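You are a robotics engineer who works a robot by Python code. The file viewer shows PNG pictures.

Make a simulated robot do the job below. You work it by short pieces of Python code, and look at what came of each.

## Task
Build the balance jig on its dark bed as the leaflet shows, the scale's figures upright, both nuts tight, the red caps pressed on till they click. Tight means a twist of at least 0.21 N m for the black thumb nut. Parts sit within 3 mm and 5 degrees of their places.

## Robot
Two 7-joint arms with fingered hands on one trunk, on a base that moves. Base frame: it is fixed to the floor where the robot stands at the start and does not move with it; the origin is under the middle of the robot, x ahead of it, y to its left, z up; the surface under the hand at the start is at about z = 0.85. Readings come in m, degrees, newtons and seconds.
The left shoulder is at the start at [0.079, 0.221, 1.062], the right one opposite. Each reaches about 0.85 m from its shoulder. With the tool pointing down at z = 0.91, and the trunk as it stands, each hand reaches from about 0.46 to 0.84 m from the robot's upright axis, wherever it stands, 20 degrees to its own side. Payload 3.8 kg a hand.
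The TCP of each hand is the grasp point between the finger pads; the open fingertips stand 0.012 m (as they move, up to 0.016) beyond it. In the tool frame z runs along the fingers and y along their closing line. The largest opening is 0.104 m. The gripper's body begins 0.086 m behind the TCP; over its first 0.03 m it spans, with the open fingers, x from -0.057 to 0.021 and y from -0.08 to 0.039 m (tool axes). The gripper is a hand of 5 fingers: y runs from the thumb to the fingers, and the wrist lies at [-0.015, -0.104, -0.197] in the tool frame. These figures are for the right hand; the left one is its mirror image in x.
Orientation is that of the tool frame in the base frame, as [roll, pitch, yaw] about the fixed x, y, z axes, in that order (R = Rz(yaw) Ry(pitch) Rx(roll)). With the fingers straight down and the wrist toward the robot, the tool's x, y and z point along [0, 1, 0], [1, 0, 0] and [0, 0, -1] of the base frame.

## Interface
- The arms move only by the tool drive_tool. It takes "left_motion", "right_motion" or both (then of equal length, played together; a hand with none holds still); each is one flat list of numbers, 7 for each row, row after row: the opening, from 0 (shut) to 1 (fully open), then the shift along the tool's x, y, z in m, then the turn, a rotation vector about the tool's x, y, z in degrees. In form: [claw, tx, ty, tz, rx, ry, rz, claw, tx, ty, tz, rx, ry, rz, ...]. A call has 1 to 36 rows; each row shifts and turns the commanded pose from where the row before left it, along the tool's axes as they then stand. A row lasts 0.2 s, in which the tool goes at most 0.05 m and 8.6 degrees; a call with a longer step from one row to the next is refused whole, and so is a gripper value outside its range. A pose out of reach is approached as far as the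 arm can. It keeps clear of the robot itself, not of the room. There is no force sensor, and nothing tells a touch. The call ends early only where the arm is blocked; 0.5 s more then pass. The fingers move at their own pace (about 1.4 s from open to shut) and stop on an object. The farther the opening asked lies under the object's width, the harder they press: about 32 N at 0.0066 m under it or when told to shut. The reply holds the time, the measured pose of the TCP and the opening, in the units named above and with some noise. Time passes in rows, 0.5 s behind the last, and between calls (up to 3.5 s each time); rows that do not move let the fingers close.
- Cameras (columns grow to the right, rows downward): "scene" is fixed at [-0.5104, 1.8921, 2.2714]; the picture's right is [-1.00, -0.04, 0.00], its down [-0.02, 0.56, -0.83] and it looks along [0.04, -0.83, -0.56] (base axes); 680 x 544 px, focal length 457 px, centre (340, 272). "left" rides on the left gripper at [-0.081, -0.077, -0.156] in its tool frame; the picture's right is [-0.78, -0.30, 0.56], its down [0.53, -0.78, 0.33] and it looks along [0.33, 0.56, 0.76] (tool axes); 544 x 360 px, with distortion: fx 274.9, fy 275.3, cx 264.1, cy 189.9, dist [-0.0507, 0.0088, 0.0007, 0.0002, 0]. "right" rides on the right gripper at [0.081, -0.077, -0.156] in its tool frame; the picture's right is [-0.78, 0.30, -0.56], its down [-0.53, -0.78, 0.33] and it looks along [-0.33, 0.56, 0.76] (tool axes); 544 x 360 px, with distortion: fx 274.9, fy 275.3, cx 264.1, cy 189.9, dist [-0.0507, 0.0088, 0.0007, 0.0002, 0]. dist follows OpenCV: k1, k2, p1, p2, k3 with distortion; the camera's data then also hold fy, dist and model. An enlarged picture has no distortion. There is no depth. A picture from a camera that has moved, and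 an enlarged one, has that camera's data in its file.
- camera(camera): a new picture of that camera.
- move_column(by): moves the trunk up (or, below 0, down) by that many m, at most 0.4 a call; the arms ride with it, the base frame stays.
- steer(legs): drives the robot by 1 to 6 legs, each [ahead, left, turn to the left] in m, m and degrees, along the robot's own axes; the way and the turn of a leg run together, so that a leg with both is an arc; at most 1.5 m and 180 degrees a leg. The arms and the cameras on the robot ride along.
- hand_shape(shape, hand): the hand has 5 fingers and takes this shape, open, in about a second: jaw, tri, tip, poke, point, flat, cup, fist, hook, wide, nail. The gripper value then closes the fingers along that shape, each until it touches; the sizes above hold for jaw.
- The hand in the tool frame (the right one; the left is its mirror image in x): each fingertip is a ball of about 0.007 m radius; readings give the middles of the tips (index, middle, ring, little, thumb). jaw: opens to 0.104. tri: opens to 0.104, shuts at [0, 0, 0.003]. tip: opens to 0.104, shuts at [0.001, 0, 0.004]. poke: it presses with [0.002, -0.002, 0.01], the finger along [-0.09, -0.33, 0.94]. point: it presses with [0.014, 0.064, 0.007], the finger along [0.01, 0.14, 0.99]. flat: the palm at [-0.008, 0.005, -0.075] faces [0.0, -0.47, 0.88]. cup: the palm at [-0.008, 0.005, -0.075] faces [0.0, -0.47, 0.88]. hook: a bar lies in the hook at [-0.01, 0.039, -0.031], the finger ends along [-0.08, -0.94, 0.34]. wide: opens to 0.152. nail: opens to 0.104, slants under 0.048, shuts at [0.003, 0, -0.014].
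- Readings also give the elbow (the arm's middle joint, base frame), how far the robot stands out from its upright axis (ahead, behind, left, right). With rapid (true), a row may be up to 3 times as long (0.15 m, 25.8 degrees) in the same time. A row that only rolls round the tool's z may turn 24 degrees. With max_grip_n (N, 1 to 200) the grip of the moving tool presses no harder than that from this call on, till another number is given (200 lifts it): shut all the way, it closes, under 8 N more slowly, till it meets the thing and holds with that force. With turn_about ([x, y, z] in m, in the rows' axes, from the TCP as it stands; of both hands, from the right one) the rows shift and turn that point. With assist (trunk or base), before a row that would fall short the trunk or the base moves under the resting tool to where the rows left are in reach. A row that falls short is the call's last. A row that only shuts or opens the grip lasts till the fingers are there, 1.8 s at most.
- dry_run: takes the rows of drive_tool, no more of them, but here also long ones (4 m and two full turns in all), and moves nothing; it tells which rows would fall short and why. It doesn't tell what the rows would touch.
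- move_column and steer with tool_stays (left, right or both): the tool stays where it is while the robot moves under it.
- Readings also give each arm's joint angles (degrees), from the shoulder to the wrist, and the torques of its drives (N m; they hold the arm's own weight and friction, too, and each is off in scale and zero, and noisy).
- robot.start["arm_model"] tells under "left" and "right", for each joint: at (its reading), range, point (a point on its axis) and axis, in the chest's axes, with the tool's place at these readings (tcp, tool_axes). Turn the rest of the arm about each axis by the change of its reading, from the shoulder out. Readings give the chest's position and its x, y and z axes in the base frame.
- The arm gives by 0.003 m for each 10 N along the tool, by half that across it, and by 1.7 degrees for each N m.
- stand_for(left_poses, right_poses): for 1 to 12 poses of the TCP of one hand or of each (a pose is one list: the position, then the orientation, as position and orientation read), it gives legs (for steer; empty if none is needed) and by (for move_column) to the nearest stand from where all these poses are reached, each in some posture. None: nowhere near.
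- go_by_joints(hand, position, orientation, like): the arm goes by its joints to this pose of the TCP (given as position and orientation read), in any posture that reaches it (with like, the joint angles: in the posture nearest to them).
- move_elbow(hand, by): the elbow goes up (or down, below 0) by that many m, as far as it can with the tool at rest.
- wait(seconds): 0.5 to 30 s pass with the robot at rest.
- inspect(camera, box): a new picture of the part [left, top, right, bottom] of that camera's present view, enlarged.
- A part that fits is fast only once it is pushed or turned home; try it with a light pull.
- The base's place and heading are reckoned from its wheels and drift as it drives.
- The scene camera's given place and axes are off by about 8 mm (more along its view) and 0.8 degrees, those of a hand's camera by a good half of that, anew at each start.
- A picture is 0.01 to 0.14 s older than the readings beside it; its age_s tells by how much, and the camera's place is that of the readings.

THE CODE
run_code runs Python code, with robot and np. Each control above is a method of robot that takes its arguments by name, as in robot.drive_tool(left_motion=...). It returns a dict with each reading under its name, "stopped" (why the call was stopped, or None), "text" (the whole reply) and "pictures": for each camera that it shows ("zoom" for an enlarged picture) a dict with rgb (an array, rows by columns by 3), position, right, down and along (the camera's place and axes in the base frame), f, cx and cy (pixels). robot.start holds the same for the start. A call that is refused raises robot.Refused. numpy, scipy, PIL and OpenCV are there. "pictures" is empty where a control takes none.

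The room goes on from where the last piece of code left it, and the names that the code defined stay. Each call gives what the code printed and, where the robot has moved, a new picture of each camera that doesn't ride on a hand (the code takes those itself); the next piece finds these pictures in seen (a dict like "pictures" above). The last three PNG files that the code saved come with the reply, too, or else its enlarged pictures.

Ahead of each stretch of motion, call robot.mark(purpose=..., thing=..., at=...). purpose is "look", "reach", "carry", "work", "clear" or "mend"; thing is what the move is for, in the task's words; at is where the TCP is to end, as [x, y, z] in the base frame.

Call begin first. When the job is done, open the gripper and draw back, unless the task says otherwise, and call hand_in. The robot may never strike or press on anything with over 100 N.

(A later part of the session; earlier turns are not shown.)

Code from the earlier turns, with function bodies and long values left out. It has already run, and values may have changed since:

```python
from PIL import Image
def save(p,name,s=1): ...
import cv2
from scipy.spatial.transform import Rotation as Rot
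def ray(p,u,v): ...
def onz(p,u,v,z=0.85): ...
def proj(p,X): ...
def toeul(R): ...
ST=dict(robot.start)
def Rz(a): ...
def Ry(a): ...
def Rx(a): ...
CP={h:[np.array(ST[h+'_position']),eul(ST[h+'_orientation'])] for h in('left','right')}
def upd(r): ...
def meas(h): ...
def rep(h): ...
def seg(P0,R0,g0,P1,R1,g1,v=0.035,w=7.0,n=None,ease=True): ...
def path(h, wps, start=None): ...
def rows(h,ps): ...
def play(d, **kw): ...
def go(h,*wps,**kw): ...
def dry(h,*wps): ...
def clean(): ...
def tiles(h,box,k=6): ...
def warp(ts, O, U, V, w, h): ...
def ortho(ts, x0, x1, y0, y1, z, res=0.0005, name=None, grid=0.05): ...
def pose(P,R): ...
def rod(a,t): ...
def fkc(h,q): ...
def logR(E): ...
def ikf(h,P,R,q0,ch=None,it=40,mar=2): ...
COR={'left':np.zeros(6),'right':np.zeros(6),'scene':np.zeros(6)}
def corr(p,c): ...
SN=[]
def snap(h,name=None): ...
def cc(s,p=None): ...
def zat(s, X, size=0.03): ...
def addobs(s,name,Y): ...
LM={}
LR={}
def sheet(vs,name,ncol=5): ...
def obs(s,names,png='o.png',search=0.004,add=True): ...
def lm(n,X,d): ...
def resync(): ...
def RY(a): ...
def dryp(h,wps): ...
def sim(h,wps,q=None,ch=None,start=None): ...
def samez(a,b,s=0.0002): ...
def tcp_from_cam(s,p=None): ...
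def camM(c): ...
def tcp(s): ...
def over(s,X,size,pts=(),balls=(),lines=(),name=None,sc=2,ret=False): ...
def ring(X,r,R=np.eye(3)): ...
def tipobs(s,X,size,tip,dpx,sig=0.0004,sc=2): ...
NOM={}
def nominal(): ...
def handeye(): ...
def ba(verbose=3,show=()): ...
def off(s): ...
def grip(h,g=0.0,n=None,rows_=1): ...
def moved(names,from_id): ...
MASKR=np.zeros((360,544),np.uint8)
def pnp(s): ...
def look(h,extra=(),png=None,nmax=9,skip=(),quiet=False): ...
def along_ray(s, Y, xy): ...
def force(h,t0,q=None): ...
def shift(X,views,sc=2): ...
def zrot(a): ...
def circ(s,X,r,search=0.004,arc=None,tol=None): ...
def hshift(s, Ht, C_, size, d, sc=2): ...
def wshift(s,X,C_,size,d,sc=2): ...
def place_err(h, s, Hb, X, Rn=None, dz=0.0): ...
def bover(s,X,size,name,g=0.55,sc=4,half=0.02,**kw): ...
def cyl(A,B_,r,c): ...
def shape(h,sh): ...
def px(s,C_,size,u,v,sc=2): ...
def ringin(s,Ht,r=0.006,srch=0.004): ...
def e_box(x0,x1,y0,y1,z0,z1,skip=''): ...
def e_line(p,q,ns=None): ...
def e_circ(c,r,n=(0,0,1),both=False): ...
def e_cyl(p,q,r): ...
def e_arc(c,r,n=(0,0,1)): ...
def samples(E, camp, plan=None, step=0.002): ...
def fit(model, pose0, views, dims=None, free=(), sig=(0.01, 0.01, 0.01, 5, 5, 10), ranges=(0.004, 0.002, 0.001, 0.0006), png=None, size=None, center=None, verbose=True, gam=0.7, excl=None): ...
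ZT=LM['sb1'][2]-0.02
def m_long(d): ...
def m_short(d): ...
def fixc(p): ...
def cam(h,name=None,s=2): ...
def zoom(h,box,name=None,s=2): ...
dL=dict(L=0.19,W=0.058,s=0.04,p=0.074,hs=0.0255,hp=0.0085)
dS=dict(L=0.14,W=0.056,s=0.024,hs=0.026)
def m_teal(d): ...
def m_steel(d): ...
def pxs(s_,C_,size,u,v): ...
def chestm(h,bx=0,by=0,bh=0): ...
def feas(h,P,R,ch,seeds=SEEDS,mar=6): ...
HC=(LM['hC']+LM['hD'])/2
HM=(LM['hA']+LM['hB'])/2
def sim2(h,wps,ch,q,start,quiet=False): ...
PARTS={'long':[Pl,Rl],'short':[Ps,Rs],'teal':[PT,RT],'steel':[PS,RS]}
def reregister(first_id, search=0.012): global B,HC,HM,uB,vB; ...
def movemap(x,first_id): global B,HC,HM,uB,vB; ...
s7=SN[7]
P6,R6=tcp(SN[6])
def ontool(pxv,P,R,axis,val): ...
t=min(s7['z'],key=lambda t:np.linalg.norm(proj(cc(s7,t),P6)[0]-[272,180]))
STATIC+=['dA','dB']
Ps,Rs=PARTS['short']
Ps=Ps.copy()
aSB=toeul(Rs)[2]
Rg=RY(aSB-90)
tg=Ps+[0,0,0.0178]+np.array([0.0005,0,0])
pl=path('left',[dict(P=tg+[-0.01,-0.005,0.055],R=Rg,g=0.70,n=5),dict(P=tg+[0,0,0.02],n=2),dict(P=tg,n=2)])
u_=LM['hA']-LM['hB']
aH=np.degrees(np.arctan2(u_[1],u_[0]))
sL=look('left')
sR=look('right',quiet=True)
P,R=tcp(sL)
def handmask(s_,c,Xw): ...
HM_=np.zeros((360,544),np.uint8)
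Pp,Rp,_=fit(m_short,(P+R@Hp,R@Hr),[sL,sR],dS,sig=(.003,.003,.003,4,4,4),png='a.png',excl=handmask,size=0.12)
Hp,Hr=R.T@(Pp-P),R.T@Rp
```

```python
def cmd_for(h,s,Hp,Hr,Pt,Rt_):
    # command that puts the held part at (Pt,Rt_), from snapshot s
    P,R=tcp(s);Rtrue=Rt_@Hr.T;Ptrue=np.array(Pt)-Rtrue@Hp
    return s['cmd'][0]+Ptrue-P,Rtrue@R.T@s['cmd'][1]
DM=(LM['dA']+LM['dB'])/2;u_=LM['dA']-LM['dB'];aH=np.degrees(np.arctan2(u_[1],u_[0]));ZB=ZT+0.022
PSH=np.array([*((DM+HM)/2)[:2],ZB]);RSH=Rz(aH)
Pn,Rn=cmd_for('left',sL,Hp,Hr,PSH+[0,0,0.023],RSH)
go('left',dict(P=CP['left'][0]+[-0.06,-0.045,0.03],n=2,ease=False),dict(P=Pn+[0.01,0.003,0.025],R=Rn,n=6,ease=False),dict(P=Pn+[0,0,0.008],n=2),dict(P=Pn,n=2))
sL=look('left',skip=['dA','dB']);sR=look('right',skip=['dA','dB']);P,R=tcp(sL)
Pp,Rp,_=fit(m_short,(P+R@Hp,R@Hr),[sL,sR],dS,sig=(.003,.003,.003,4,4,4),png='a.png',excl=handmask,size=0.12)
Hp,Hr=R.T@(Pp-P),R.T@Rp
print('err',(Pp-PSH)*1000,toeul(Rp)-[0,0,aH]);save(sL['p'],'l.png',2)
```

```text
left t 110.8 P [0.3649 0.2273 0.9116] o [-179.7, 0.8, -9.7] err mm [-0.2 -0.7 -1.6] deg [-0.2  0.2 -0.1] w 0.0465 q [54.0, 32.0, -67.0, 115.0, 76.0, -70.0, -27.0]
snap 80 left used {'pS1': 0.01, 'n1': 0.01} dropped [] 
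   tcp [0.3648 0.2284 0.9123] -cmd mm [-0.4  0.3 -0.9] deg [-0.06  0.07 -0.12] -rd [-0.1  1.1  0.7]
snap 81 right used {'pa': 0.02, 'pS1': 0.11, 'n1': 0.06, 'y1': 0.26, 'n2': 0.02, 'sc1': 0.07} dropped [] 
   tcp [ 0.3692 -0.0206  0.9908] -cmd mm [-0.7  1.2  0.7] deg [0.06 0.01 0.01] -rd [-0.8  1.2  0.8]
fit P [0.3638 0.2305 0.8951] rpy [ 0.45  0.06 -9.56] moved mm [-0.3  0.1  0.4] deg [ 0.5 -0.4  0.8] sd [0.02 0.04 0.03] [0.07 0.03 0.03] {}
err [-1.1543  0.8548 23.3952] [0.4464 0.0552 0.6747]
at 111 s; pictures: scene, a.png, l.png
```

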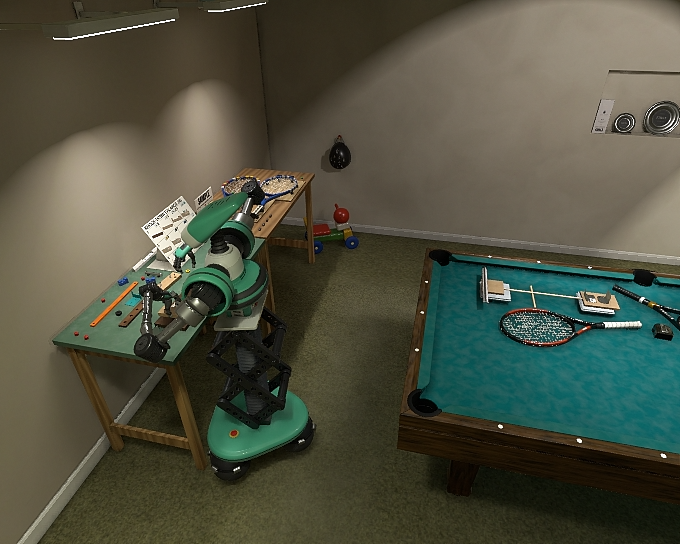

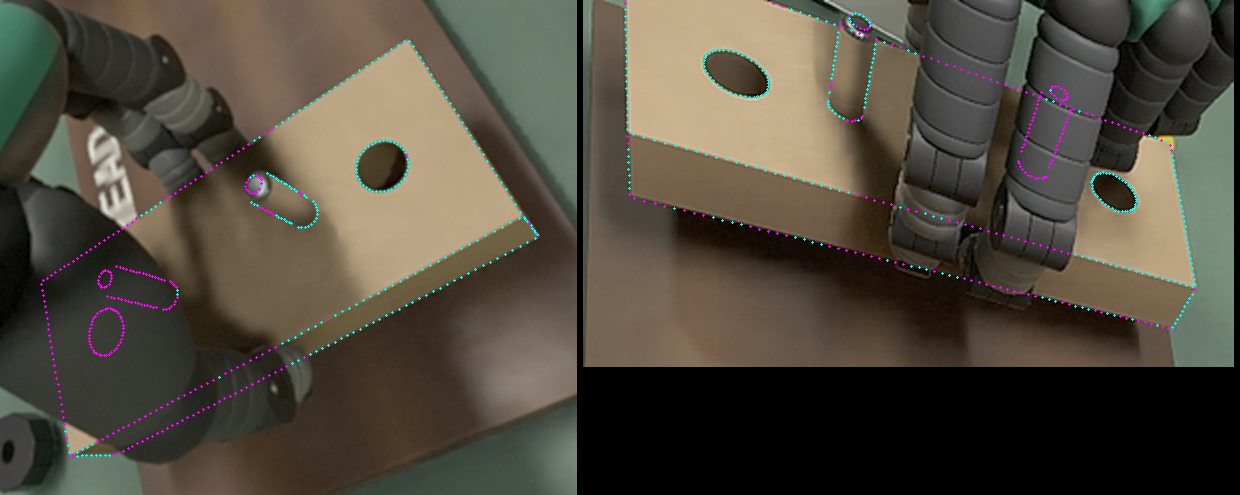

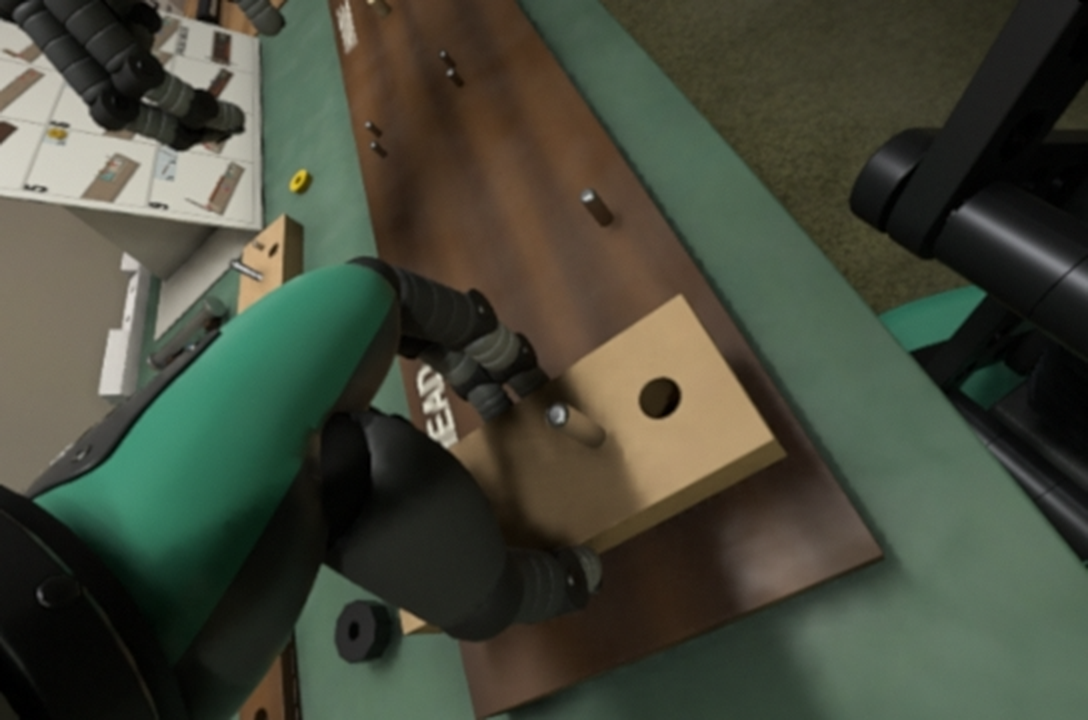

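```python
def refit(h,model,dims,views=None,png='a.png',sig=(.003,.003,.003,4,4,4),size=0.12,skip=(),both=True,**kw):
    global Hp,Hr,sL,sR
    if h=='left' or both: sL=look('left',skip=skip,quiet=(h!='left'))
    if h=='right' or both: sR=look('right',skip=skip,quiet=(h!='right'))
    s=sL if h=='left' else sR;P,R=tcp(s)
    Pp,Rp,_=fit(model,(P+R@Hp,R@Hr),([sL,sR] if both else [s]),dims,sig=sig,png=png,excl=handmask,size=size,**kw)
    Hp,Hr=R.T@(Pp-P),R.T@Rp;return Pp,Rp
Pn,Rn=cmd_for('left',sL,Hp,Hr,PSH+[0,0,0.020],RSH);Pn=CP['left'][0]+(Pn-CP['left'][0])*[.85,.85,1]
go('left',dict(P=Pn,R=Rn,n=2))
Pp,Rp=refit('left',m_short,dS,skip=['dA','dB','y1']);print('err',(Pp-PSH)*1000,toeul(Rp)-[0,0,aH])
e=Pp-PSH
if np.hypot(*e[:2])<0.0011:
    robot.mark(purpose='work',thing='short board',at=(CP['left'][0]-[0,0,e[2]]).tolist())
    go('left',dict(d=[-e[0]*.6,-e[1]*.6,-0.002],n=1),dict(d=[0,0,-0.008],v=0.004))
    Pp,Rp=refit('left',m_short,dS,skip=['dA','dB','y1'],png='b.png');print('err',(Pp-PSH)*1000,toeul(Rp)-[0,0,aH])
```

```text
left t 111.5 P [0.3665 0.2255 0.909 ] o [179.9, 0.6, -10.3] err mm [ 0.4 -1.9 -0.9] deg [-0.1  0.  -0. ] w 0.0465 q [54.0, 31.0, -67.0, 115.0, 76.0, -70.0, -29.0]
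snap 82 left used {'pS1': 0.07, 'n1': 0.08} dropped [] 
   tcp [0.366  0.2276 0.9089] -cmd mm [-0.1  0.2 -1. ] deg [-0.1   0.12  0.18] -rd [-0.5  2.1 -0.1]
fit P [0.3649 0.2297 0.8915] rpy [ 0.09  0.01 -9.87] moved mm [-0.1  0.  -0.1] deg [ 0.1 -0.1  0.1] sd [0.02 0.03 0.03] [0.07 0.03 0.03] {}
err [-0.0163 -0.0041 19.8331] [0.0915 0.0072 0.3659]
left t 112.6 P [0.3657 0.2271 0.8983] o [180.0, 0.6, -10.3] err mm [-0.4 -0.3 -1.6] deg [-0.  0. -0.] w 0.0465 q [53.0, 32.0, -68.0, 114.0, 75.0, -69.0, -30.0]
snap 84 left used {'pS1': 0.03, 'n1': 0.03} dropped [] 
   tcp [0.3664 0.228  0.8981] -cmd mm [ 0.3  0.5 -1.8] deg [-0.08  0.04  0.08] -rd [ 0.7  0.9 -0.2]
fit P [0.3655 0.23   0.881 ] rpy [ -0.12  -0.04 -10.07] moved mm [ 0.1 -0.   0.2] deg [-0.2  0.1 -0.1] sd [0.02 0.03 0.03] [0.06 0.03 0.03] {}
err [0.5335 0.3371 9.2683] [-0.1162 -0.0372  0.1682]
at 113 s; pictures: scene, a.png, b.png
```

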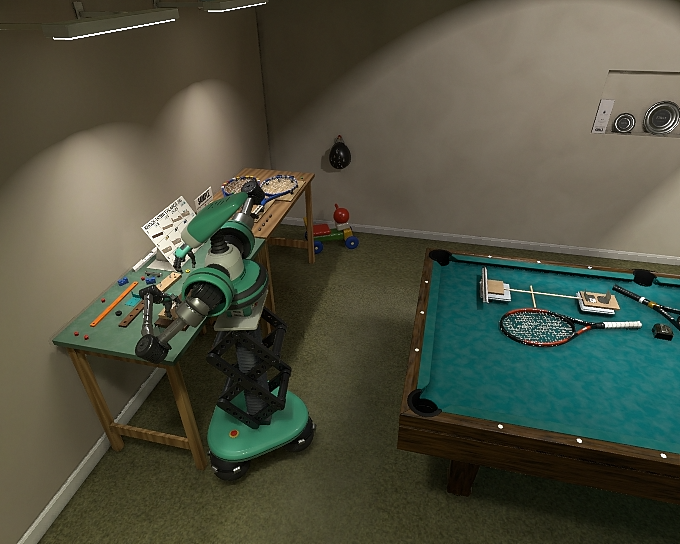

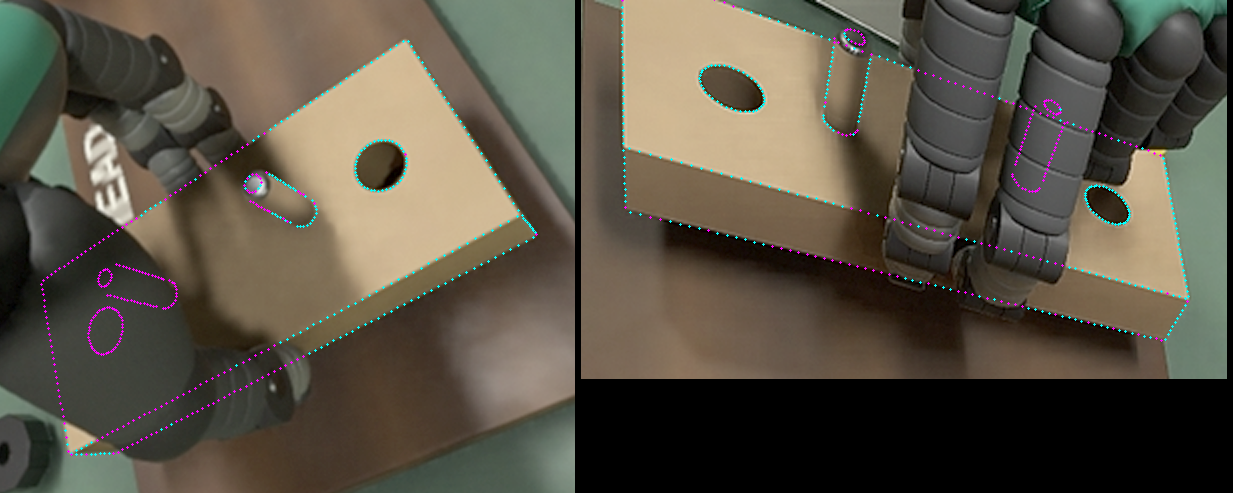

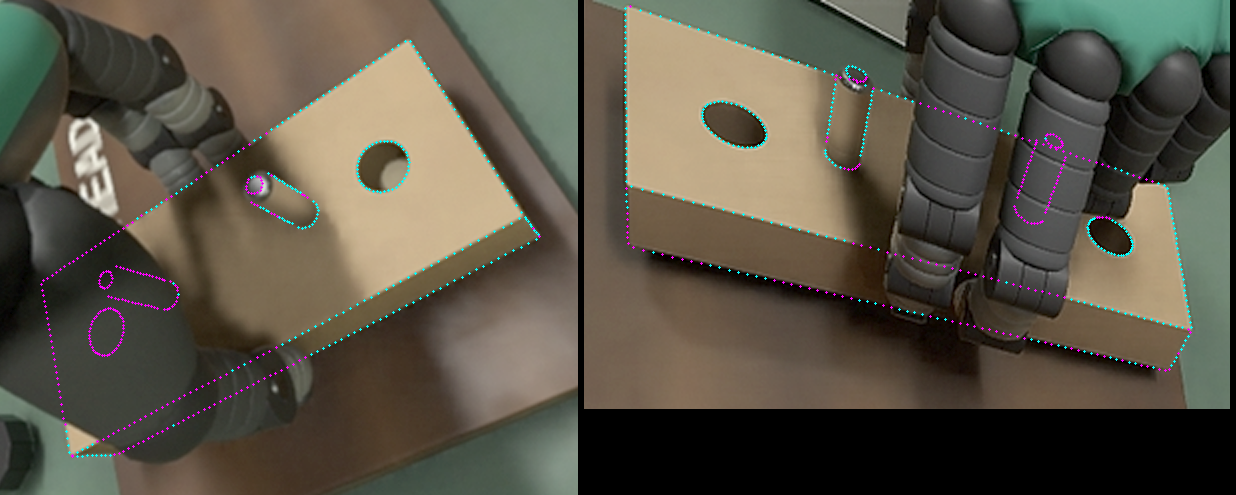

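```python
t0=np.array(ST['left_joint torques'])
go('left',dict(d=[-0.0003,-0.0002,-0.0125],v=0.004),dict(n=1));print(force('left',t0))
Pp,Rp=refit('left',m_short,dS,skip=['dA','dB','y1'],png='b.png');print('err',(Pp-PSH)*1000,toeul(Rp)-[0,0,aH])
```

```text
left t 113.7 P [0.3658 0.227  0.8887] o [179.9, 0.5, -10.3] err mm [-0.  -0.2  1.3] deg [-0.2 -0.1 -0. ] w 0.0465 q [52.0, 32.0, -68.0, 113.0, 74.0, -68.0, -30.0]
[-1.3866 -0.0475 -3.8664]
snap 86 left used {'pS1': 0.0, 'n1': 0.01} dropped [] 
   tcp [0.3651 0.2273 0.8886] -cmd mm [-0.7  0.1  1.2] deg [-0.2  -0.08  0.12] -rd [-0.7  0.3 -0.1]
fit P [0.3644 0.2293 0.8717] rpy [ -0.17  -0.04 -10.15] moved mm [0.2 0.  0.3] deg [ 0.1  0.1 -0.1] sd [0.02 0.03 0.03] [0.06 0.04 0.03] {}
err [-0.5159 -0.3449  0.0188] [-0.1688 -0.037   0.0863]
at 114 s; pictures: scene, b.png
```

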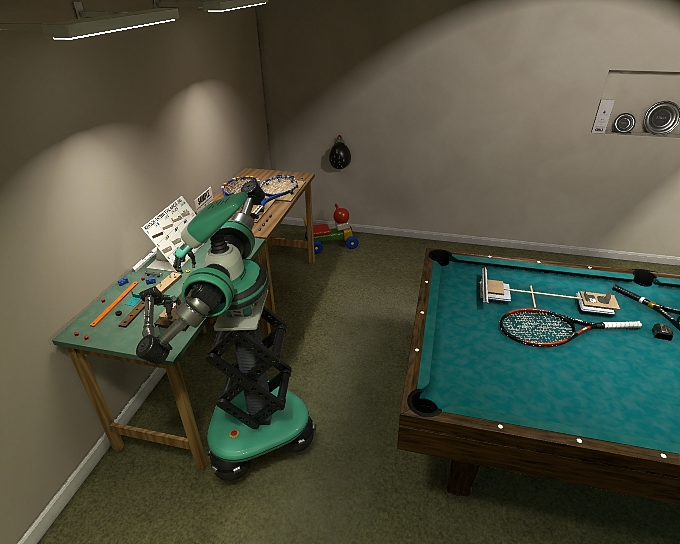

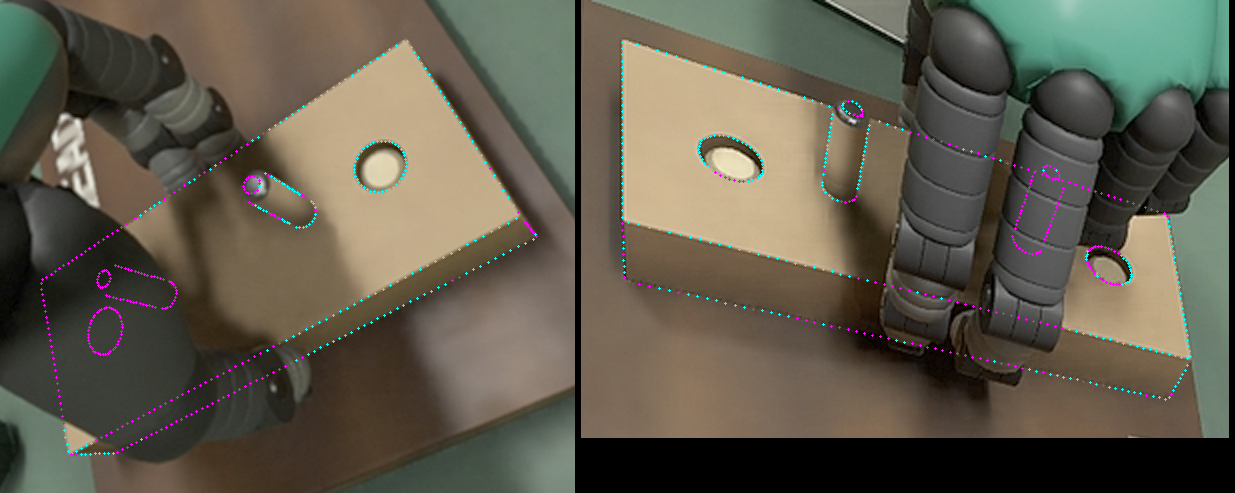

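```python
PARTS['short']=[Pp.copy(),Rp.copy()]
for n in('dA','dB'): STATIC.remove(n)
Pl,Rl=PARTS['long'];Pl=Pl.copy();Pl[2]=ZT;aL=toeul(Rl)[2];Rg=RY(aL-90)
tg=Pl+[0,0,0.0172]+np.array([0.0008,-0.001,0])
u_=LM['hC']-LM['hD'];aLH=np.degrees(np.arctan2(u_[1],u_[0])+np.arctan2(16,60));print(aL,aLH,aH+90,HC)
pl=path('left',[dict(d=[0,0,0.002],g=0.72,n=2),dict(n=1),dict(d=[0,0,0.06],n=2),dict(P=[0.50,0.60,1.02],R=RY(-90),g=0.5,n=10)])
pr=path('right',[dict(P=tg+[-0.02,0,0.06],R=Rg,g=0.69,n=10),dict(P=tg+[0,0,0.022],n=2),dict(P=tg,n=3)])
dryp('left',[(p,r) for p,r,g in pl])
dryp('right',[(p,r) for p,r,g in pr]+[(tg+[0,0,0.06],Rg),((tg+HC)/2+[0,0,0.06],Rg),(HC+[0,0,0.06],RY(aLH-90)),(HC+[0,0,0.017],RY(aLH-90))])
```

```text
73.17702322898172 79.24253699440024 79.7615864511476 [ 0.264  -0.3116  0.8718]
left every row is in reach
left 
right every row is in reach
right
at 114 s; pictures: scene
```

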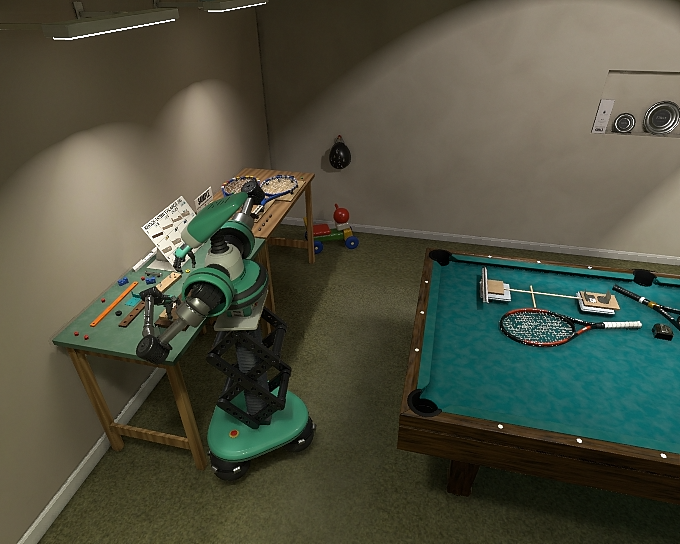

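```python
robot.mark(purpose='reach',thing='long board',at=tg.tolist())
play({'left':pl,'right':pr})
sR=look('right',png='b.png');sL=look('left');P,R=tcp(sR)
Pp,Rp,_=fit(m_long,(Pl,Rl),[sR],dL,sig=(.002,.002,.0003,.1,.1,2),png='a.png',excl=handmask,size=0.14)
print('board in tool',R.T@(Pp-P),Rot.from_matrix(R.T@Rp).as_euler('xyz',degrees=True),ST['right_elbow'])
save(sR['p'],'r.png',2)
```

```text
left t 117.3 P [0.498  0.5974 1.0213] o [179.7, 0.0, -0.1] err mm [-2.  -2.6  1.3] deg [-0.3  0.  -0.1] w 0.0514 q [58.0, 66.0, -42.0, 89.0, 111.0, -91.0, -70.0]
right t 117.3 P [ 0.5229 -0.0643  0.8682] o [-179.9, 0.0, 73.3] err mm [-1.3  0.1  1.3] deg [0.  0.1 0.1] w 0.0728 q [-52.0, 117.0, 23.0, 114.0, 40.0, -42.0, 95.0]
snap 88 right used {'te2': 0.04, 'te1': 0.03, 'c3': 0.06} dropped ['lb1', 'sc2'] 
   tcp [ 0.5221 -0.0629  0.8686] -cmd mm [-2.   1.4  1.7] deg [0.07 0.04 0.06] -rd [-0.8  1.4  0.4]
snap 89 left used {'st2': 0.08, 'st1': 0.08, 'y1': 0.11, 'n2': 0.05} dropped ['te1'] 
   tcp [0.4987 0.5985 1.0209] -cmd mm [-1.3 -1.5  0.9] deg [-0.28 -0.09 -0.11] -rd [ 0.7  1.1 -0.4]
fit P [ 0.5224 -0.0638  0.8501] rpy [-0.04 -0.09 73.04] moved mm [-1.  -0.4  0.4] deg [-0.  -0.  -0.1] sd [0.03 0.03 0.06] [0.04 0.04 0.02] {}
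board in tool [-0.0008  0.0005  0.0185] [179.8996   0.0301   0.1985] [0.2093, -0.199, 1.2704]
at 117 s; pictures: scene, b.png, a.png, r.png
```

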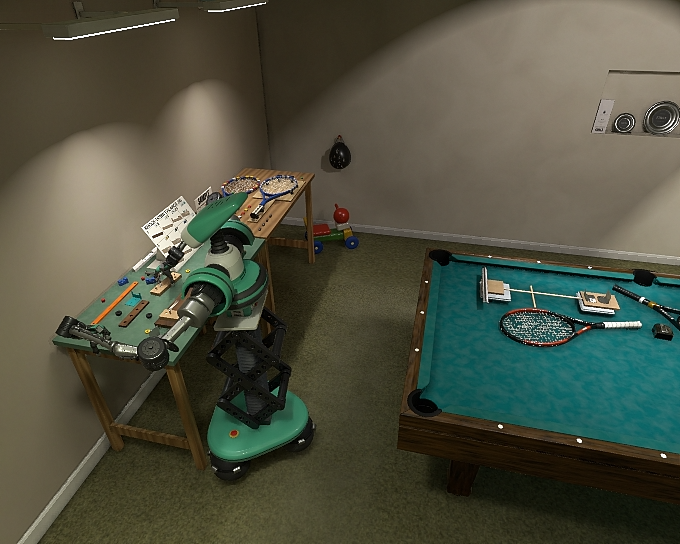

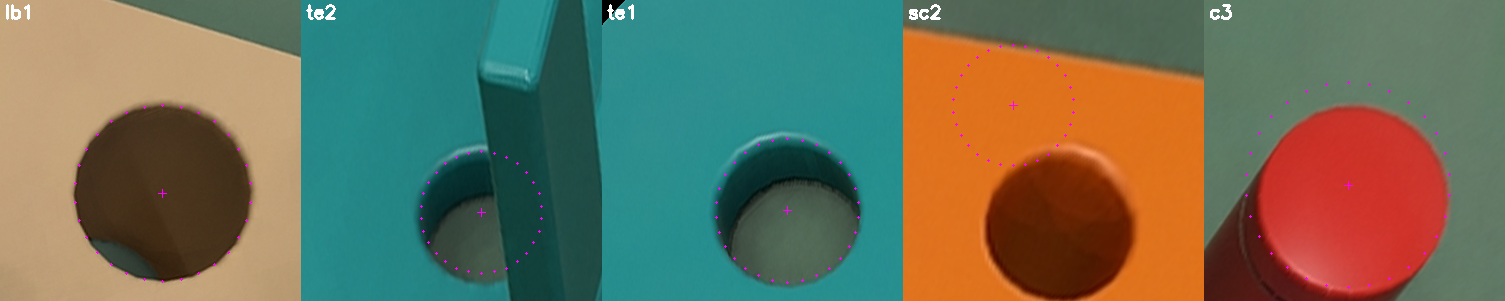

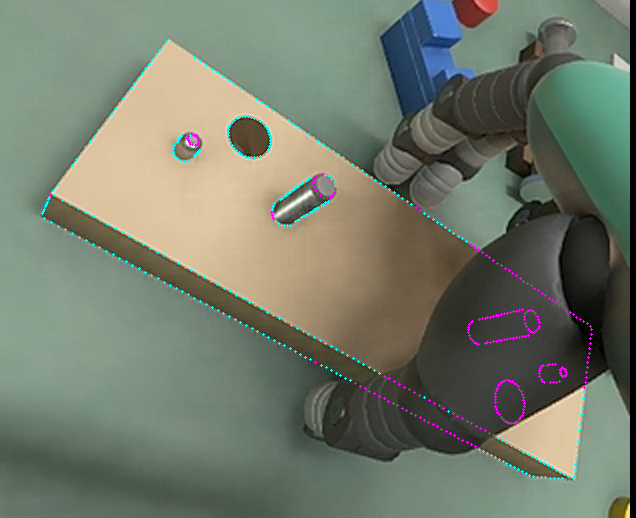

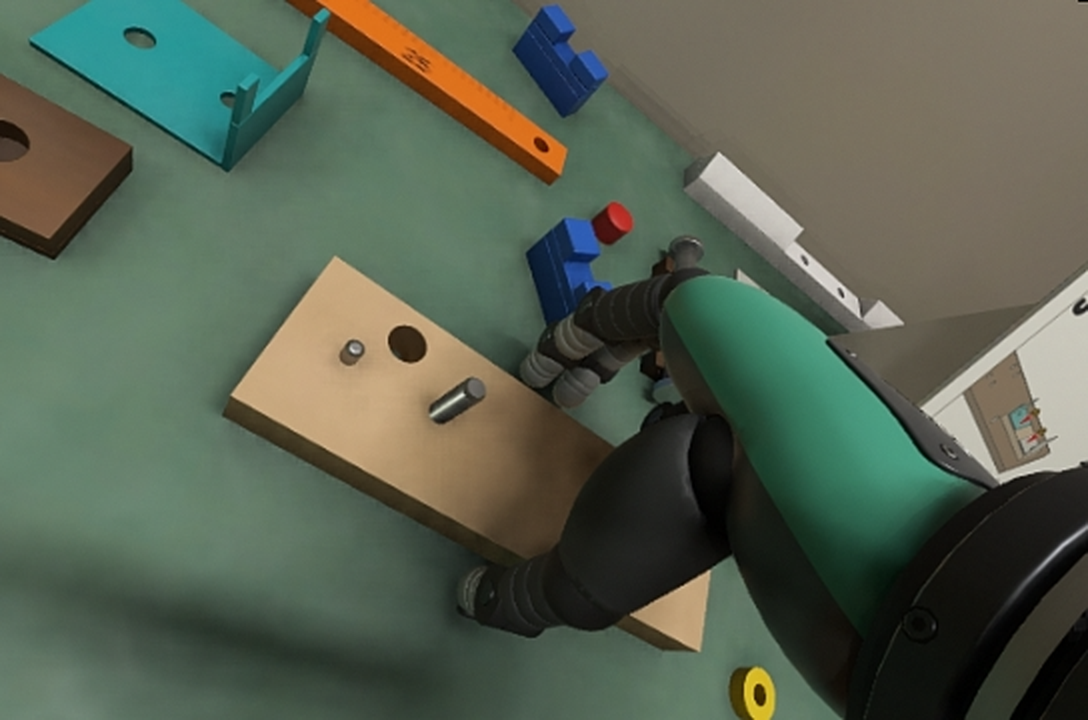

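```python
def look(h,extra=(),png=None,nmax=9,skip=(),quiet=False):
    s=snap(h);c=cc(s);cand=[]
    for n in STATIC:
        if n in skip or n in extra: continue
        q=LM[n]-c['position'];dep=q@c['along']
        if dep<0.05 or np.hypot(q@c['right'],q@c['down'])/dep>1.3: continue
        u,v=proj(c,LM[n])[0]
        if not(12<u<532 and 12<v<348) or MASKR[int(v),int(np.clip(u if h=='right' else 528-u,0,543))]: continue
        if -q[2]/np.linalg.norm(q)>0.42: cand.append((np.linalg.norm(q),n))
    names=list(extra)+[n for _,n in sorted(cand)[:nmax]];pnp0(s)
    for search in(0.005,0.0016):
        vs=[];s['obs']={}
        for n in names:
            if search>0.003 and LR[n]<0.002 and len(names)>1: continue
            r=circ(s,LM[n],LR[n],search if (len(names)>1 or search>0.003) else 0.002)
            if r is None: continue
            cv2.putText(r[2],n,(5,18),0,0.6,(255,255,255),2);vs.append(r[2])
            if abs(r[1]-LR[n])<0.0006: addobs(s,n,r[0])
        res=pnp(s);bad=[n for n in res if res[n]>0.00035]
        for n in bad: s['obs'].pop(n)
        if bad: res=pnp(s)
    P,R=tcp(s)
    if not quiet: print('snap',s['id'],h,'used',{n:round(float(v)*1000,2) for n,v in res.items()},'not',[n for n in names if n not in res],'\n   tcp',P,'-cmd mm',((P-s['cmd'][0])*1000).round(1),'deg',Rot.from_matrix(R@s['cmd'][1].T).as_rotvec(degrees=True).round(2),'-rd',((P-s['rd'][0])*1000).round(1))
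    if png: sheet(vs,png)
    return s
def pnp0(s):
    pn,Rn=NOM[s['h']];P,R=s['rd'];Mg=Rot.from_matrix(camM(s['p'])).as_matrix();s['d']=0.5*np.r_[Mg.T@(P+R@pn-s['p']['position']),Rot.from_matrix(Mg.T@R@Rn).as_rotvec()]
sR['obs']={}
sR=look('right',png='b.png');P,R=tcp(sR);S_bar=sR
for X,sz in(([0.745,-0.21,0.86],0.08),([0.73,-0.30,0.86],0.1),([0.76,-0.075,0.865],0.06),([0.612,-0.085,0.865],0.06),([0.72,-0.31,0.86],0.2)): zat(sR,X,sz)
over(sR,[0.735,-0.28,0.86],0.16,name='c.png')
Pp,Rp,_=fit(m_long,(Pl,Rl),[sR],dL,sig=(.002,.002,.0003,.1,.1,2),excl=handmask,size=0.14);Hp,Hr=R.T@(Pp-P),R.T@Rp;print(Hp)
for n in('lb1','lb2'): STATIC.remove(n)
go('right',dict(d=[0,0,-0.0012],n=1),dict(g=0.0,n=1),max_grip_n=22);print(ST['right_fingertips'])
robot.mark(purpose='carry',thing='long board',at=(HC+[0,0,0.017]).tolist())
go('right',dict(d=[0,0,0.008],n=1),dict(d=[-0.005,0,0.04],n=3))
Pp,Rp=refit('right',m_long,dL,size=0.14,both=False)
```

```text
snap 90 right used {'lb1': 0.05, 'te2': 0.14, 'te1': 0.06, 'sc2': 0.06, 'c3': 0.01} not [] 
   tcp [ 0.5235 -0.0629  0.8683] -cmd mm [-0.7  1.5  1.4] deg [-0.08  0.02  0.2 ] -rd [0.6 1.4 0.1]
fit P [ 0.5236 -0.0637  0.8499] rpy [-0.02 -0.05 73.18] moved mm [ 0.3 -0.4  0.2] deg [-0.  0.  0.] sd [0.03 0.03 0.07] [0.04 0.05 0.02] {}
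[-0.0008  0.0004  0.0184]
right t 119.2 P [ 0.5231 -0.0644  0.8655] o [-179.9, 0.0, 73.3] err mm [-1.1 -0.  -0.2] deg [0.  0.1 0.1] w 0.0495 q [-52.0, 118.0, 23.0, 114.0, 39.0, -42.0, 95.0]
[[0.0096, 0.0324, 0.004], [-0.0091, 0.0323, 0.0036], [-0.0247, -0.0071, -0.06], [-0.036, -0.0081, -0.067], [-0.0008, -0.0347, 0.0026]]
right t 120.4 P [ 0.5169 -0.0652  0.9144] o [-179.9, 0.0, 73.3] err mm [-2.3 -0.8  0.7] deg [0.  0.1 0.1] w 0.0482 q [-40.0, 113.0, 19.0, 119.0, 47.0, -46.0, 86.0]
snap 91 right used {'te2': 0.03, 'te1': 0.03, 'sc2': 0.05, 'c3': 0.06} not [] 
   tcp [ 0.517  -0.0638  0.9147] -cmd mm [-2.1  0.6  1. ] deg [-0.04  0.05  0.22] -rd [0.1 1.4 0.3]
fit P [ 0.5153 -0.0637  0.8982] rpy [-0.64  0.27 73.45] moved mm [-1.9  0.9  1.9] deg [-0.5 -0.5  0.2] sd [0.04 0.04 0.07] [0.07 0.08 0.02] {}
at 120 s; pictures: scene, b.png, c.png, a.png
```

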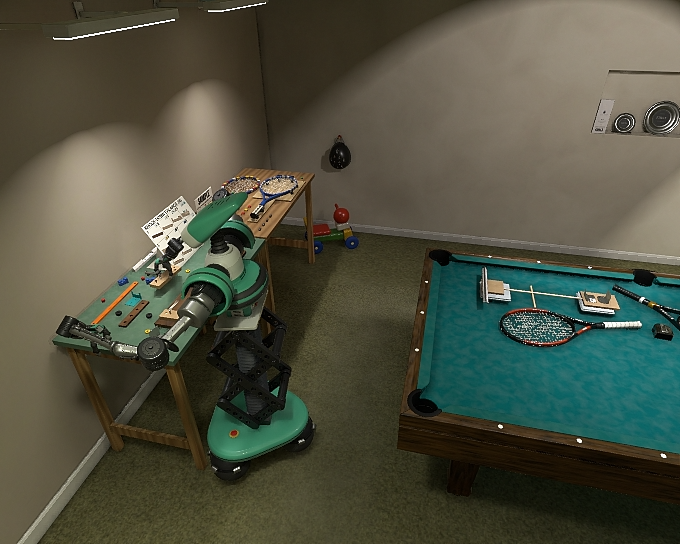

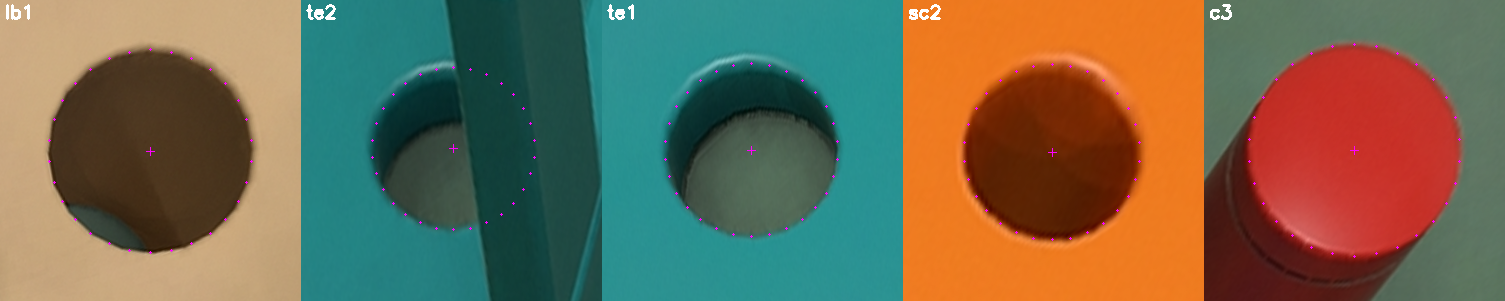

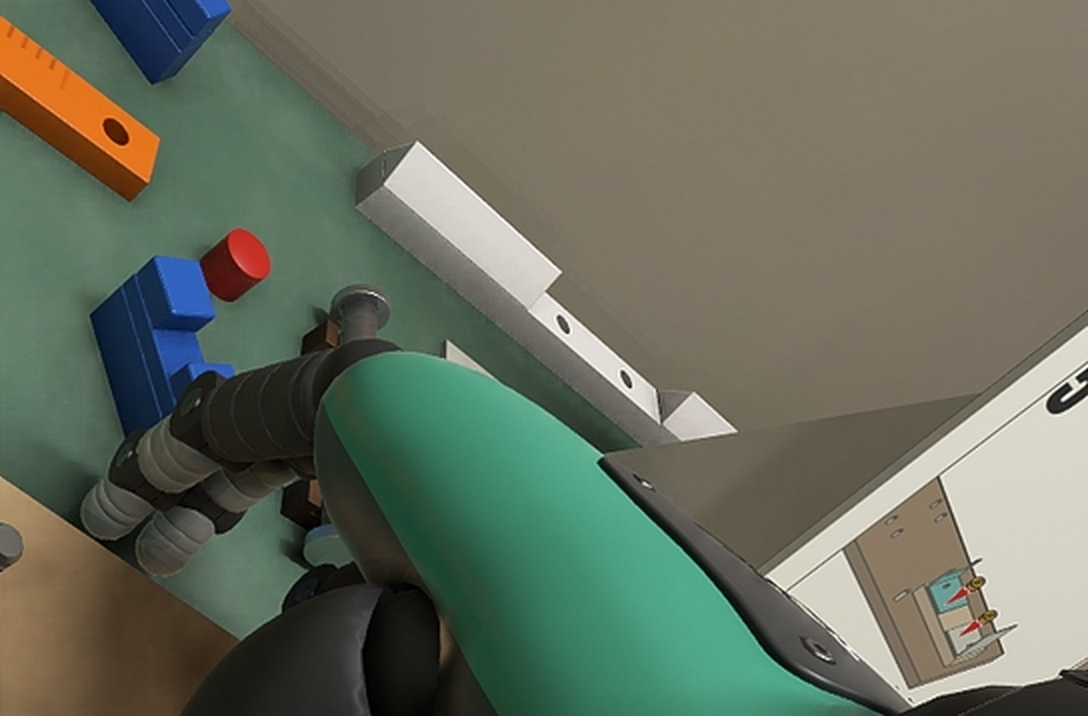

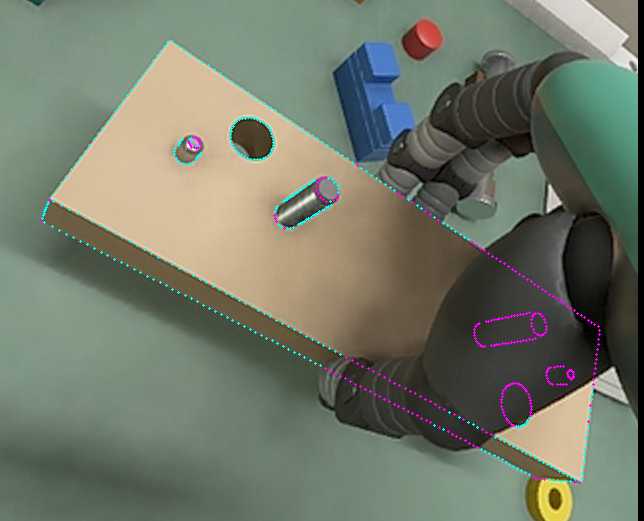

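```python
HM=(LM['hA']+LM['hB'])/2;HC=(LM['hC']+LM['hD'])/2;v_=HM-HC;aB=np.degrees(np.arctan2(v_[1],v_[0]))-90;print(aB,np.linalg.norm(v_))
B=Rz(aB);uB,vB=B[:,0],B[:,1];Pb_=HM-vB*0.30
for n in('hA','hB','hC','hD','dC','pS1','pS2','pa','pb','pc','pd'): print(n,(B.T@(LM[n]-Pb_)*1000).round(1))
def pin(x,y,r,h,rt,z0=0): return e_cyl([x,y,z0+0.002],[x,y,z0+h-0.0025],r)+e_circ([x,y,z0+h],rt)+e_arc([x,y,z0],r)
def m_bed(d):
    E=e_box(-d['W']/2,d['W']/2,d['y0'],d['y1'],-0.022,0,skip='z-')
    for y in(d['s1'],d['s2']): E+=pin(d['sx'],y,0.004,0.021,0.0022)
    for x in(d['ax'],d['bx']):
        for sg in(1,-1): E+=pin(x,d['py']+sg*0.014,0.003,0.0135,0.0014)
    return E
dB_=dict(W=0.16,y0=-0.36,y1=0.36,s1=0.183,s2=-0.157,sx=-0.058,ax=-0.02,bx=0.055,py=-0.018)
vs=[(SN[i],SN[i]['p']) for i in(34,40,64,69,76,80,38)]
Pb2,Rb2,dB2=fit(m_bed,(Pb_,B),vs,dB_,free=list(dB_),sig=(.0002,.0002,.0002,.02,.02,.02),png='a.png',excl=handmask)
```

```text
-10.557822560774454 0.5505496060586015
hA [ 48. 300.  -0.]
hB [-48. 300.   0.]
hC [  16.2 -190.6    0. ]
hD [ -16.2 -310.5    0. ]
dC [  15.9 -191.1   16.8]
pS1 [-58.  183.7  21.4]
pS2 [ -58.2 -156.6   21.3]
pa [-20.1  -2.6  13.4]
pb [-20.  -30.2  12.5]
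pc [54.7 -2.4 13.4]
pd [ 54.7 -30.5  13.4]
fit P [ 0.3102 -0.0653  0.8711] rpy [ -0.01  -0.01 -10.56] moved mm [ 0.2 -0.  -0.5] deg [-0. -0. -0.] sd [0.02 0.12 0.02] [0.01 0.01 0.  ] {'W': np.float64(160.0), 'y0': np.float64(-360.3), 'y1': np.float64(360.1), 's1': np.float64(183.5), 's2': np.float64(-156.3), 'sx': np.float64(-58.1), 'ax': np.float64(-20.1), 'bx': np.float64(54.9), 'py': np.float64(-16.7)}
at 120 s; pictures: none, as the robot has not moved
```

```python
dB_=dict(W=0.16,y0=-0.36,y1=0.36,s1=0.1836,s2=-0.1564,sx=-0.058,ax=-0.02,bx=0.055,py=-0.0165)
PARTS['bed']=[Pb2+[0,0,0.0002],Rz(toeul(Rb2)[2])]
def xform(E,P,R):
    out=[]
    for e in E:
        if e[0]=='l': out.append(('l',R@e[1]+P,R@e[2]+P,None if e[3] is None else [R@n for n in e[3]]))
        elif e[0]=='c': out.append(('c',R@e[1]+P,e[2],R@e[3],e[4]))
        elif e[0]=='a': out.append(('a',R@e[1]+P,e[2],R@e[3]))
        else: out.append(('s',R@e[1]+P,R@e[2]+P,e[3]))
    return out
FIXED={'bed':(m_bed,dB_)}
def locate(s,png=None,reach=0.28,st=0.001,sr=0.1,hide=None,quiet=False):
    c=cc(s);C=c['position'].copy();T_,_=tcp(s)
    E=[e for k,(m,d) in FIXED.items() for e in xform(m(d),PARTS[k][0]-C,PARTS[k][1])]
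    X,_,_=samples(E,np.zeros(3));X=X+C;X=X[np.linalg.norm(X-T_,axis=1)<reach];q=X-C;dep=q@c['along']
    X=X[(dep>0.05)&(np.hypot(q@c['right'],q@c['down'])<1.3*dep)];uv=proj(c,X);ok=(uv[:,0]>2)&(uv[:,0]<542)&(uv[:,1]>2)&(uv[:,1]<358);X,uv=X[ok],uv[ok];uv=uv[~handmask(s,c,X)]
    cells={};k=3
    for u,v in uv: cells[(int(u/544*k),int(v/360*k))]=cells.get((int(u/544*k),int(v/360*k)),0)+1
    ts=[zoom(s['h'],[i*544/k,j*360/k,(i+1)*544/k,(j+1)*360/k]) for (i,j),n in cells.items() if n>6]
    def ex(s_,c_,Xw):
        m=handmask(s_,c_,Xw)|(np.linalg.norm(Xw-T_,axis=1)>reach)|((Xw-C)@c_['along']<0.05)
        return m|hide(Xw,C) if hide else m
    P,R,_=fit(lambda d:E,(C,np.eye(3)),[(s,t) for t in ts],sig=(st,st,st,sr,sr,sr),ranges=(0.003,0.0015,0.0007),excl=ex,verbose=False)
    M=camM(c);Mn=R.T@M;Cn=C-R.T@(P-C);c0=corr(s['p'],COR[s['h']]);M0=camM(c0)
    s['d']=np.r_[M0.T@(Cn-c0['position']),Rot.from_matrix(M0.T@Mn).as_rotvec()];s['obs']={}
    if not quiet:
        P2,R2=tcp(s);print('  located: tcp',P2,'shift',((P2-T_)*1000).round(1),'-cmd',((P2-s['cmd'][0])*1000).round(1),'deg',Rot.from_matrix(R2@s['cmd'][1].T).as_rotvec(degrees=True).round(2),len(ts),'tiles')
    if png:
        im=cv2.resize(s['p']['rgb'],None,fx=2,fy=2,interpolation=cv2.INTER_CUBIC)
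        for u,v in proj(cc(s),X[::2])*2+.5: cv2.circle(im,(int(round(u)),int(round(v))),1,(0,255,255),-1)
        Image.fromarray(im).save(png)
def boxhide(P,R,lo,hi):
    def f(Xw,C):
        o=R.T@(C-P);d=(Xw-C)@R;t0=(np.array(lo)-o)/d;t1=(np.array(hi)-o)/d
        a=np.minimum(t0,t1).max(1);b=np.maximum(t0,t1).min(1);return (a<b)&(a<0.995)
    return f
def bedpt(x,y,z=0): return PARTS['bed'][0]+PARTS['bed'][1]@[x,y,z]
PLH=bedpt(0,-0.2503);RLH=PARTS['bed'][1]@Rz(90)
Pn,Rn=cmd_for('right',sR,Hp,Hr,PLH+[0,0,0.024],RLH)
pr=path('right',[dict(P=[0.42,-0.11,0.935],n=3,ease=False),dict(P=Pn+[0.015,0.02,0.02],R=Rn,n=6,ease=False),dict(P=Pn+[0,0,0.007],n=2),dict(P=Pn,n=2)])
dryp('right',[(p,r) for p,r,g in pr]+[(Pn-[0,0,.027],Rn)])
play({'right':pr})
sR=look('right');P,R=tcp(sR);locate(sR,'b.png',hide=boxhide(P+R@Hp,R@Hr,[-.098,-.033,0],[.098,.033,.024]));P,R=tcp(sR)
Pp,Rp,_=fit(m_long,(P+R@Hp,R@Hr),[sR],dL,sig=(.002,.002,.002,2,2,2),png='a.png',excl=handmask,size=0.14);Hp,Hr=R.T@(Pp-P),R.T@Rp
def perr(Pp,Rp,Pt,Rt_): print('ERR mm',((Pp-Pt)*1000).round(1),'deg',Rot.from_matrix(Rp@Rt_.T).as_rotvec(degrees=True).round(2));return Pp-Pt
perr(Pp,Rp,PLH,RLH);
```

```text
right every row is in reach
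right 
right t 123.6 P [ 0.2687 -0.3124  0.9106] o [-179.2, -0.6, 79.0] err mm [ 0.3 -0.5 -0.2] deg [ 0.4  0.1 -0.2] w 0.0474 q [-48.0, 32.0, 66.0, 113.0, 73.0, -67.0, -21.0]
snap 92 right used {'pS2': 0.01} not [] 
   tcp [ 0.2675 -0.3116  0.9106] -cmd mm [-0.9  0.2 -0.2] deg [ 0.28  0.02 -0.17] -rd [-1.2  0.8 -0. ]
  located: tcp [ 0.2677 -0.3115  0.9112] shift [0.2 0.1 0.6] -cmd [-0.7  0.3  0.4] deg [ 0.24 -0.01 -0.2 ] 4 tiles
fit P [ 0.2657 -0.3114  0.8947] rpy [ 0.41 -1.24 78.68] moved mm [-0.2  0.1 -0. ] deg [ 1.   0.2 -0.3] sd [0.04 0.03 0.07] [0.06 0.08 0.03] {}
ERR mm [ 1.3 -0.1 23.4] deg [ 1.29  0.17 -0.76]
at 124 s; pictures: scene, b.png, a.png
```

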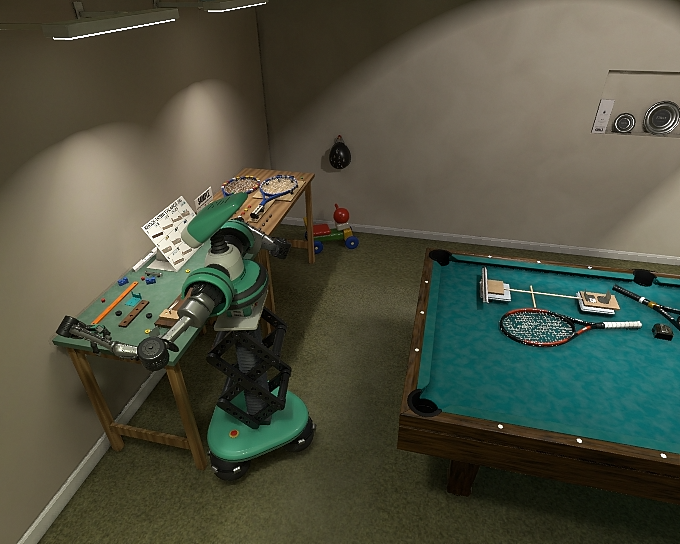

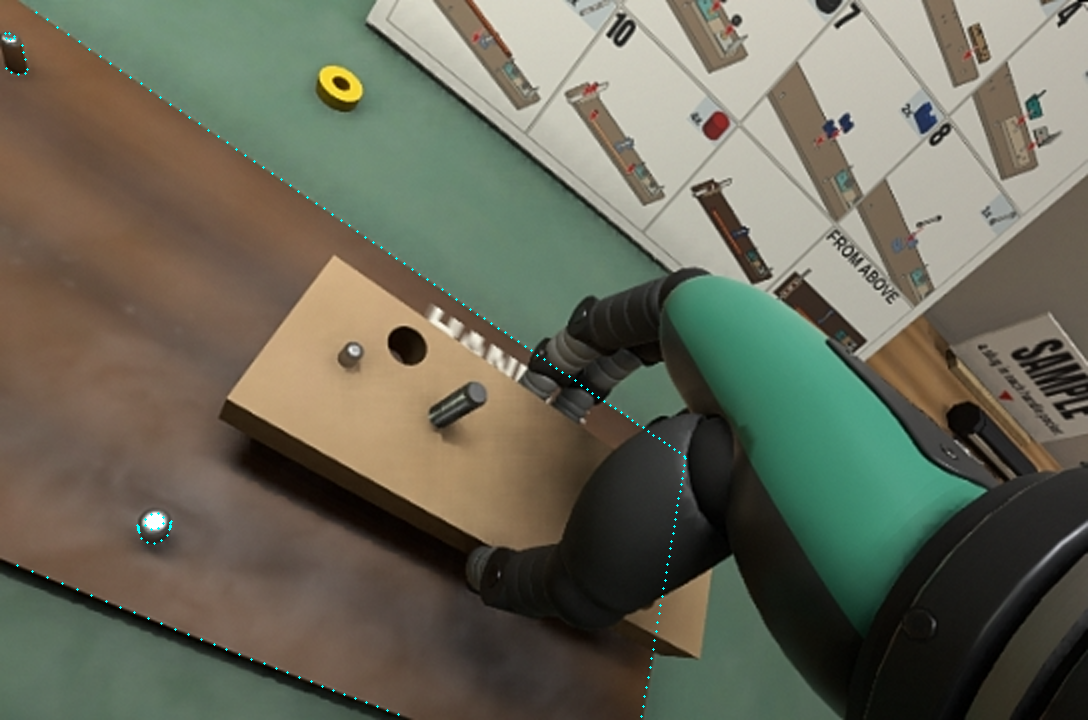

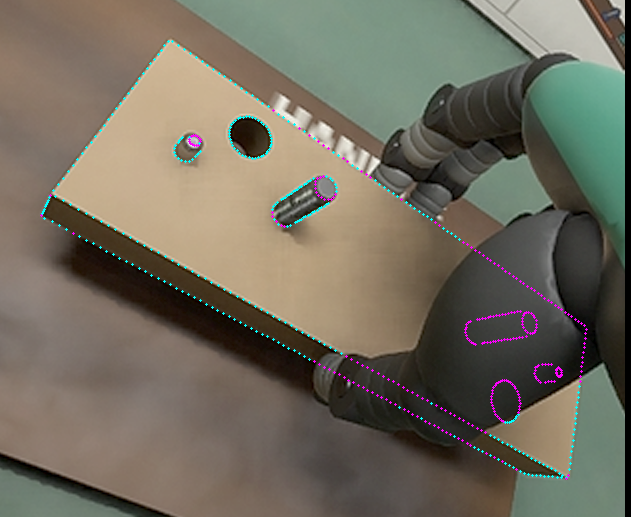

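```python
def held(h,model,dims,box=None,size=0.14,png='a.png',sig=(.002,.002,.002,2,2,2),loc=True,skip=(),lpng=None,**kw):
    global Hp,Hr,sL,sR
    s=look(h,skip=skip,quiet=loc);P,R=tcp(s)
    if loc: locate(s,lpng,hide=boxhide(P+R@Hp,R@Hr,*box) if box else None);P,R=tcp(s)
    Pp,Rp,_=fit(model,(P+R@Hp,R@Hr),[s],dims,sig=sig,png=png,excl=handmask,size=size,**kw);Hp,Hr=R.T@(Pp-P),R.T@Rp
    if h=='left': sL=s
    else: sR=s
    return Pp,Rp
def correct(h,Pt,Rt_,gain=0.85,n=2):
    s=sL if h=='left' else sR;Pn,Rn=cmd_for(h,s,Hp,Hr,Pt,Rt_);Pn=CP[h][0]+(Pn-CP[h][0])*[gain,gain,1];go(h,dict(P=Pn,R=Rn,n=n))
bxL=([-.098,-.033,0],[.098,.033,.024])
correct('right',PLH+[0,0,0.0205],RLH)
Pp,Rp=held('right',m_long,dL,bxL);e=perr(Pp,Rp,PLH,RLH)
if np.hypot(*e[:2])<0.0011:
    robot.mark(purpose='work',thing='long board',at=(CP['right'][0]-[0,0,e[2]]).tolist())
    go('right',dict(d=[-e[0]*.6,-e[1]*.6,-0.002],n=1),dict(d=[0,0,-0.008],v=0.004))
    Pp,Rp=held('right',m_long,dL,bxL,png='b.png');e=perr(Pp,Rp,PLH,RLH)
```

```text
right t 124.2 P [ 0.2675 -0.3114  0.9085] o [-179.7, 0.7, 79.6] err mm [0.2 0.1 0.6] deg [ 0.3  0.  -0.3] w 0.0474 q [-48.0, 31.0, 66.0, 114.0, 72.0, -66.0, -22.0]
  located: tcp [ 0.2666 -0.311   0.9084] shift [0.1 0.1 0.3] -cmd [-0.7  0.5  0.4] deg [ 0.32  0.01 -0.33] 5 tiles
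fit P [ 0.2646 -0.3112  0.8919] rpy [-0.04 -0.09 79.32] moved mm [ 0.   0.1 -0. ] deg [ 0.  -0.1  0. ] sd [0.04 0.03 0.07] [0.06 0.09 0.02] {}
ERR mm [ 0.2  0.2 20.5] deg [ 0.08 -0.06 -0.12]
right t 125.3 P [ 0.266  -0.3109  0.8976] o [-179.5, 0.7, 79.8] err mm [-1.1  0.7 -0.3] deg [ 0.3  0.2 -0.1] w 0.0474 q [-48.0, 31.0, 65.0, 114.0, 72.0, -65.0, -23.0]
  located: tcp [ 0.2657 -0.3104  0.8982] shift [0.2 0.2 0.6] -cmd [-1.4  1.2  0.2] deg [ 0.27  0.1  -0.22] 5 tiles
fit P [ 0.2637 -0.3106  0.8817] rpy [ 0.03 -0.03 79.42] moved mm [0. 0. 0.] deg [-0. -0. -0.] sd [0.04 0.03 0.07] [0.06 0.08 0.02] {}
ERR mm [-0.7  0.7 10.3] deg [ 0.03  0.03 -0.02]
at 125 s; pictures: scene, a.png, b.png
```

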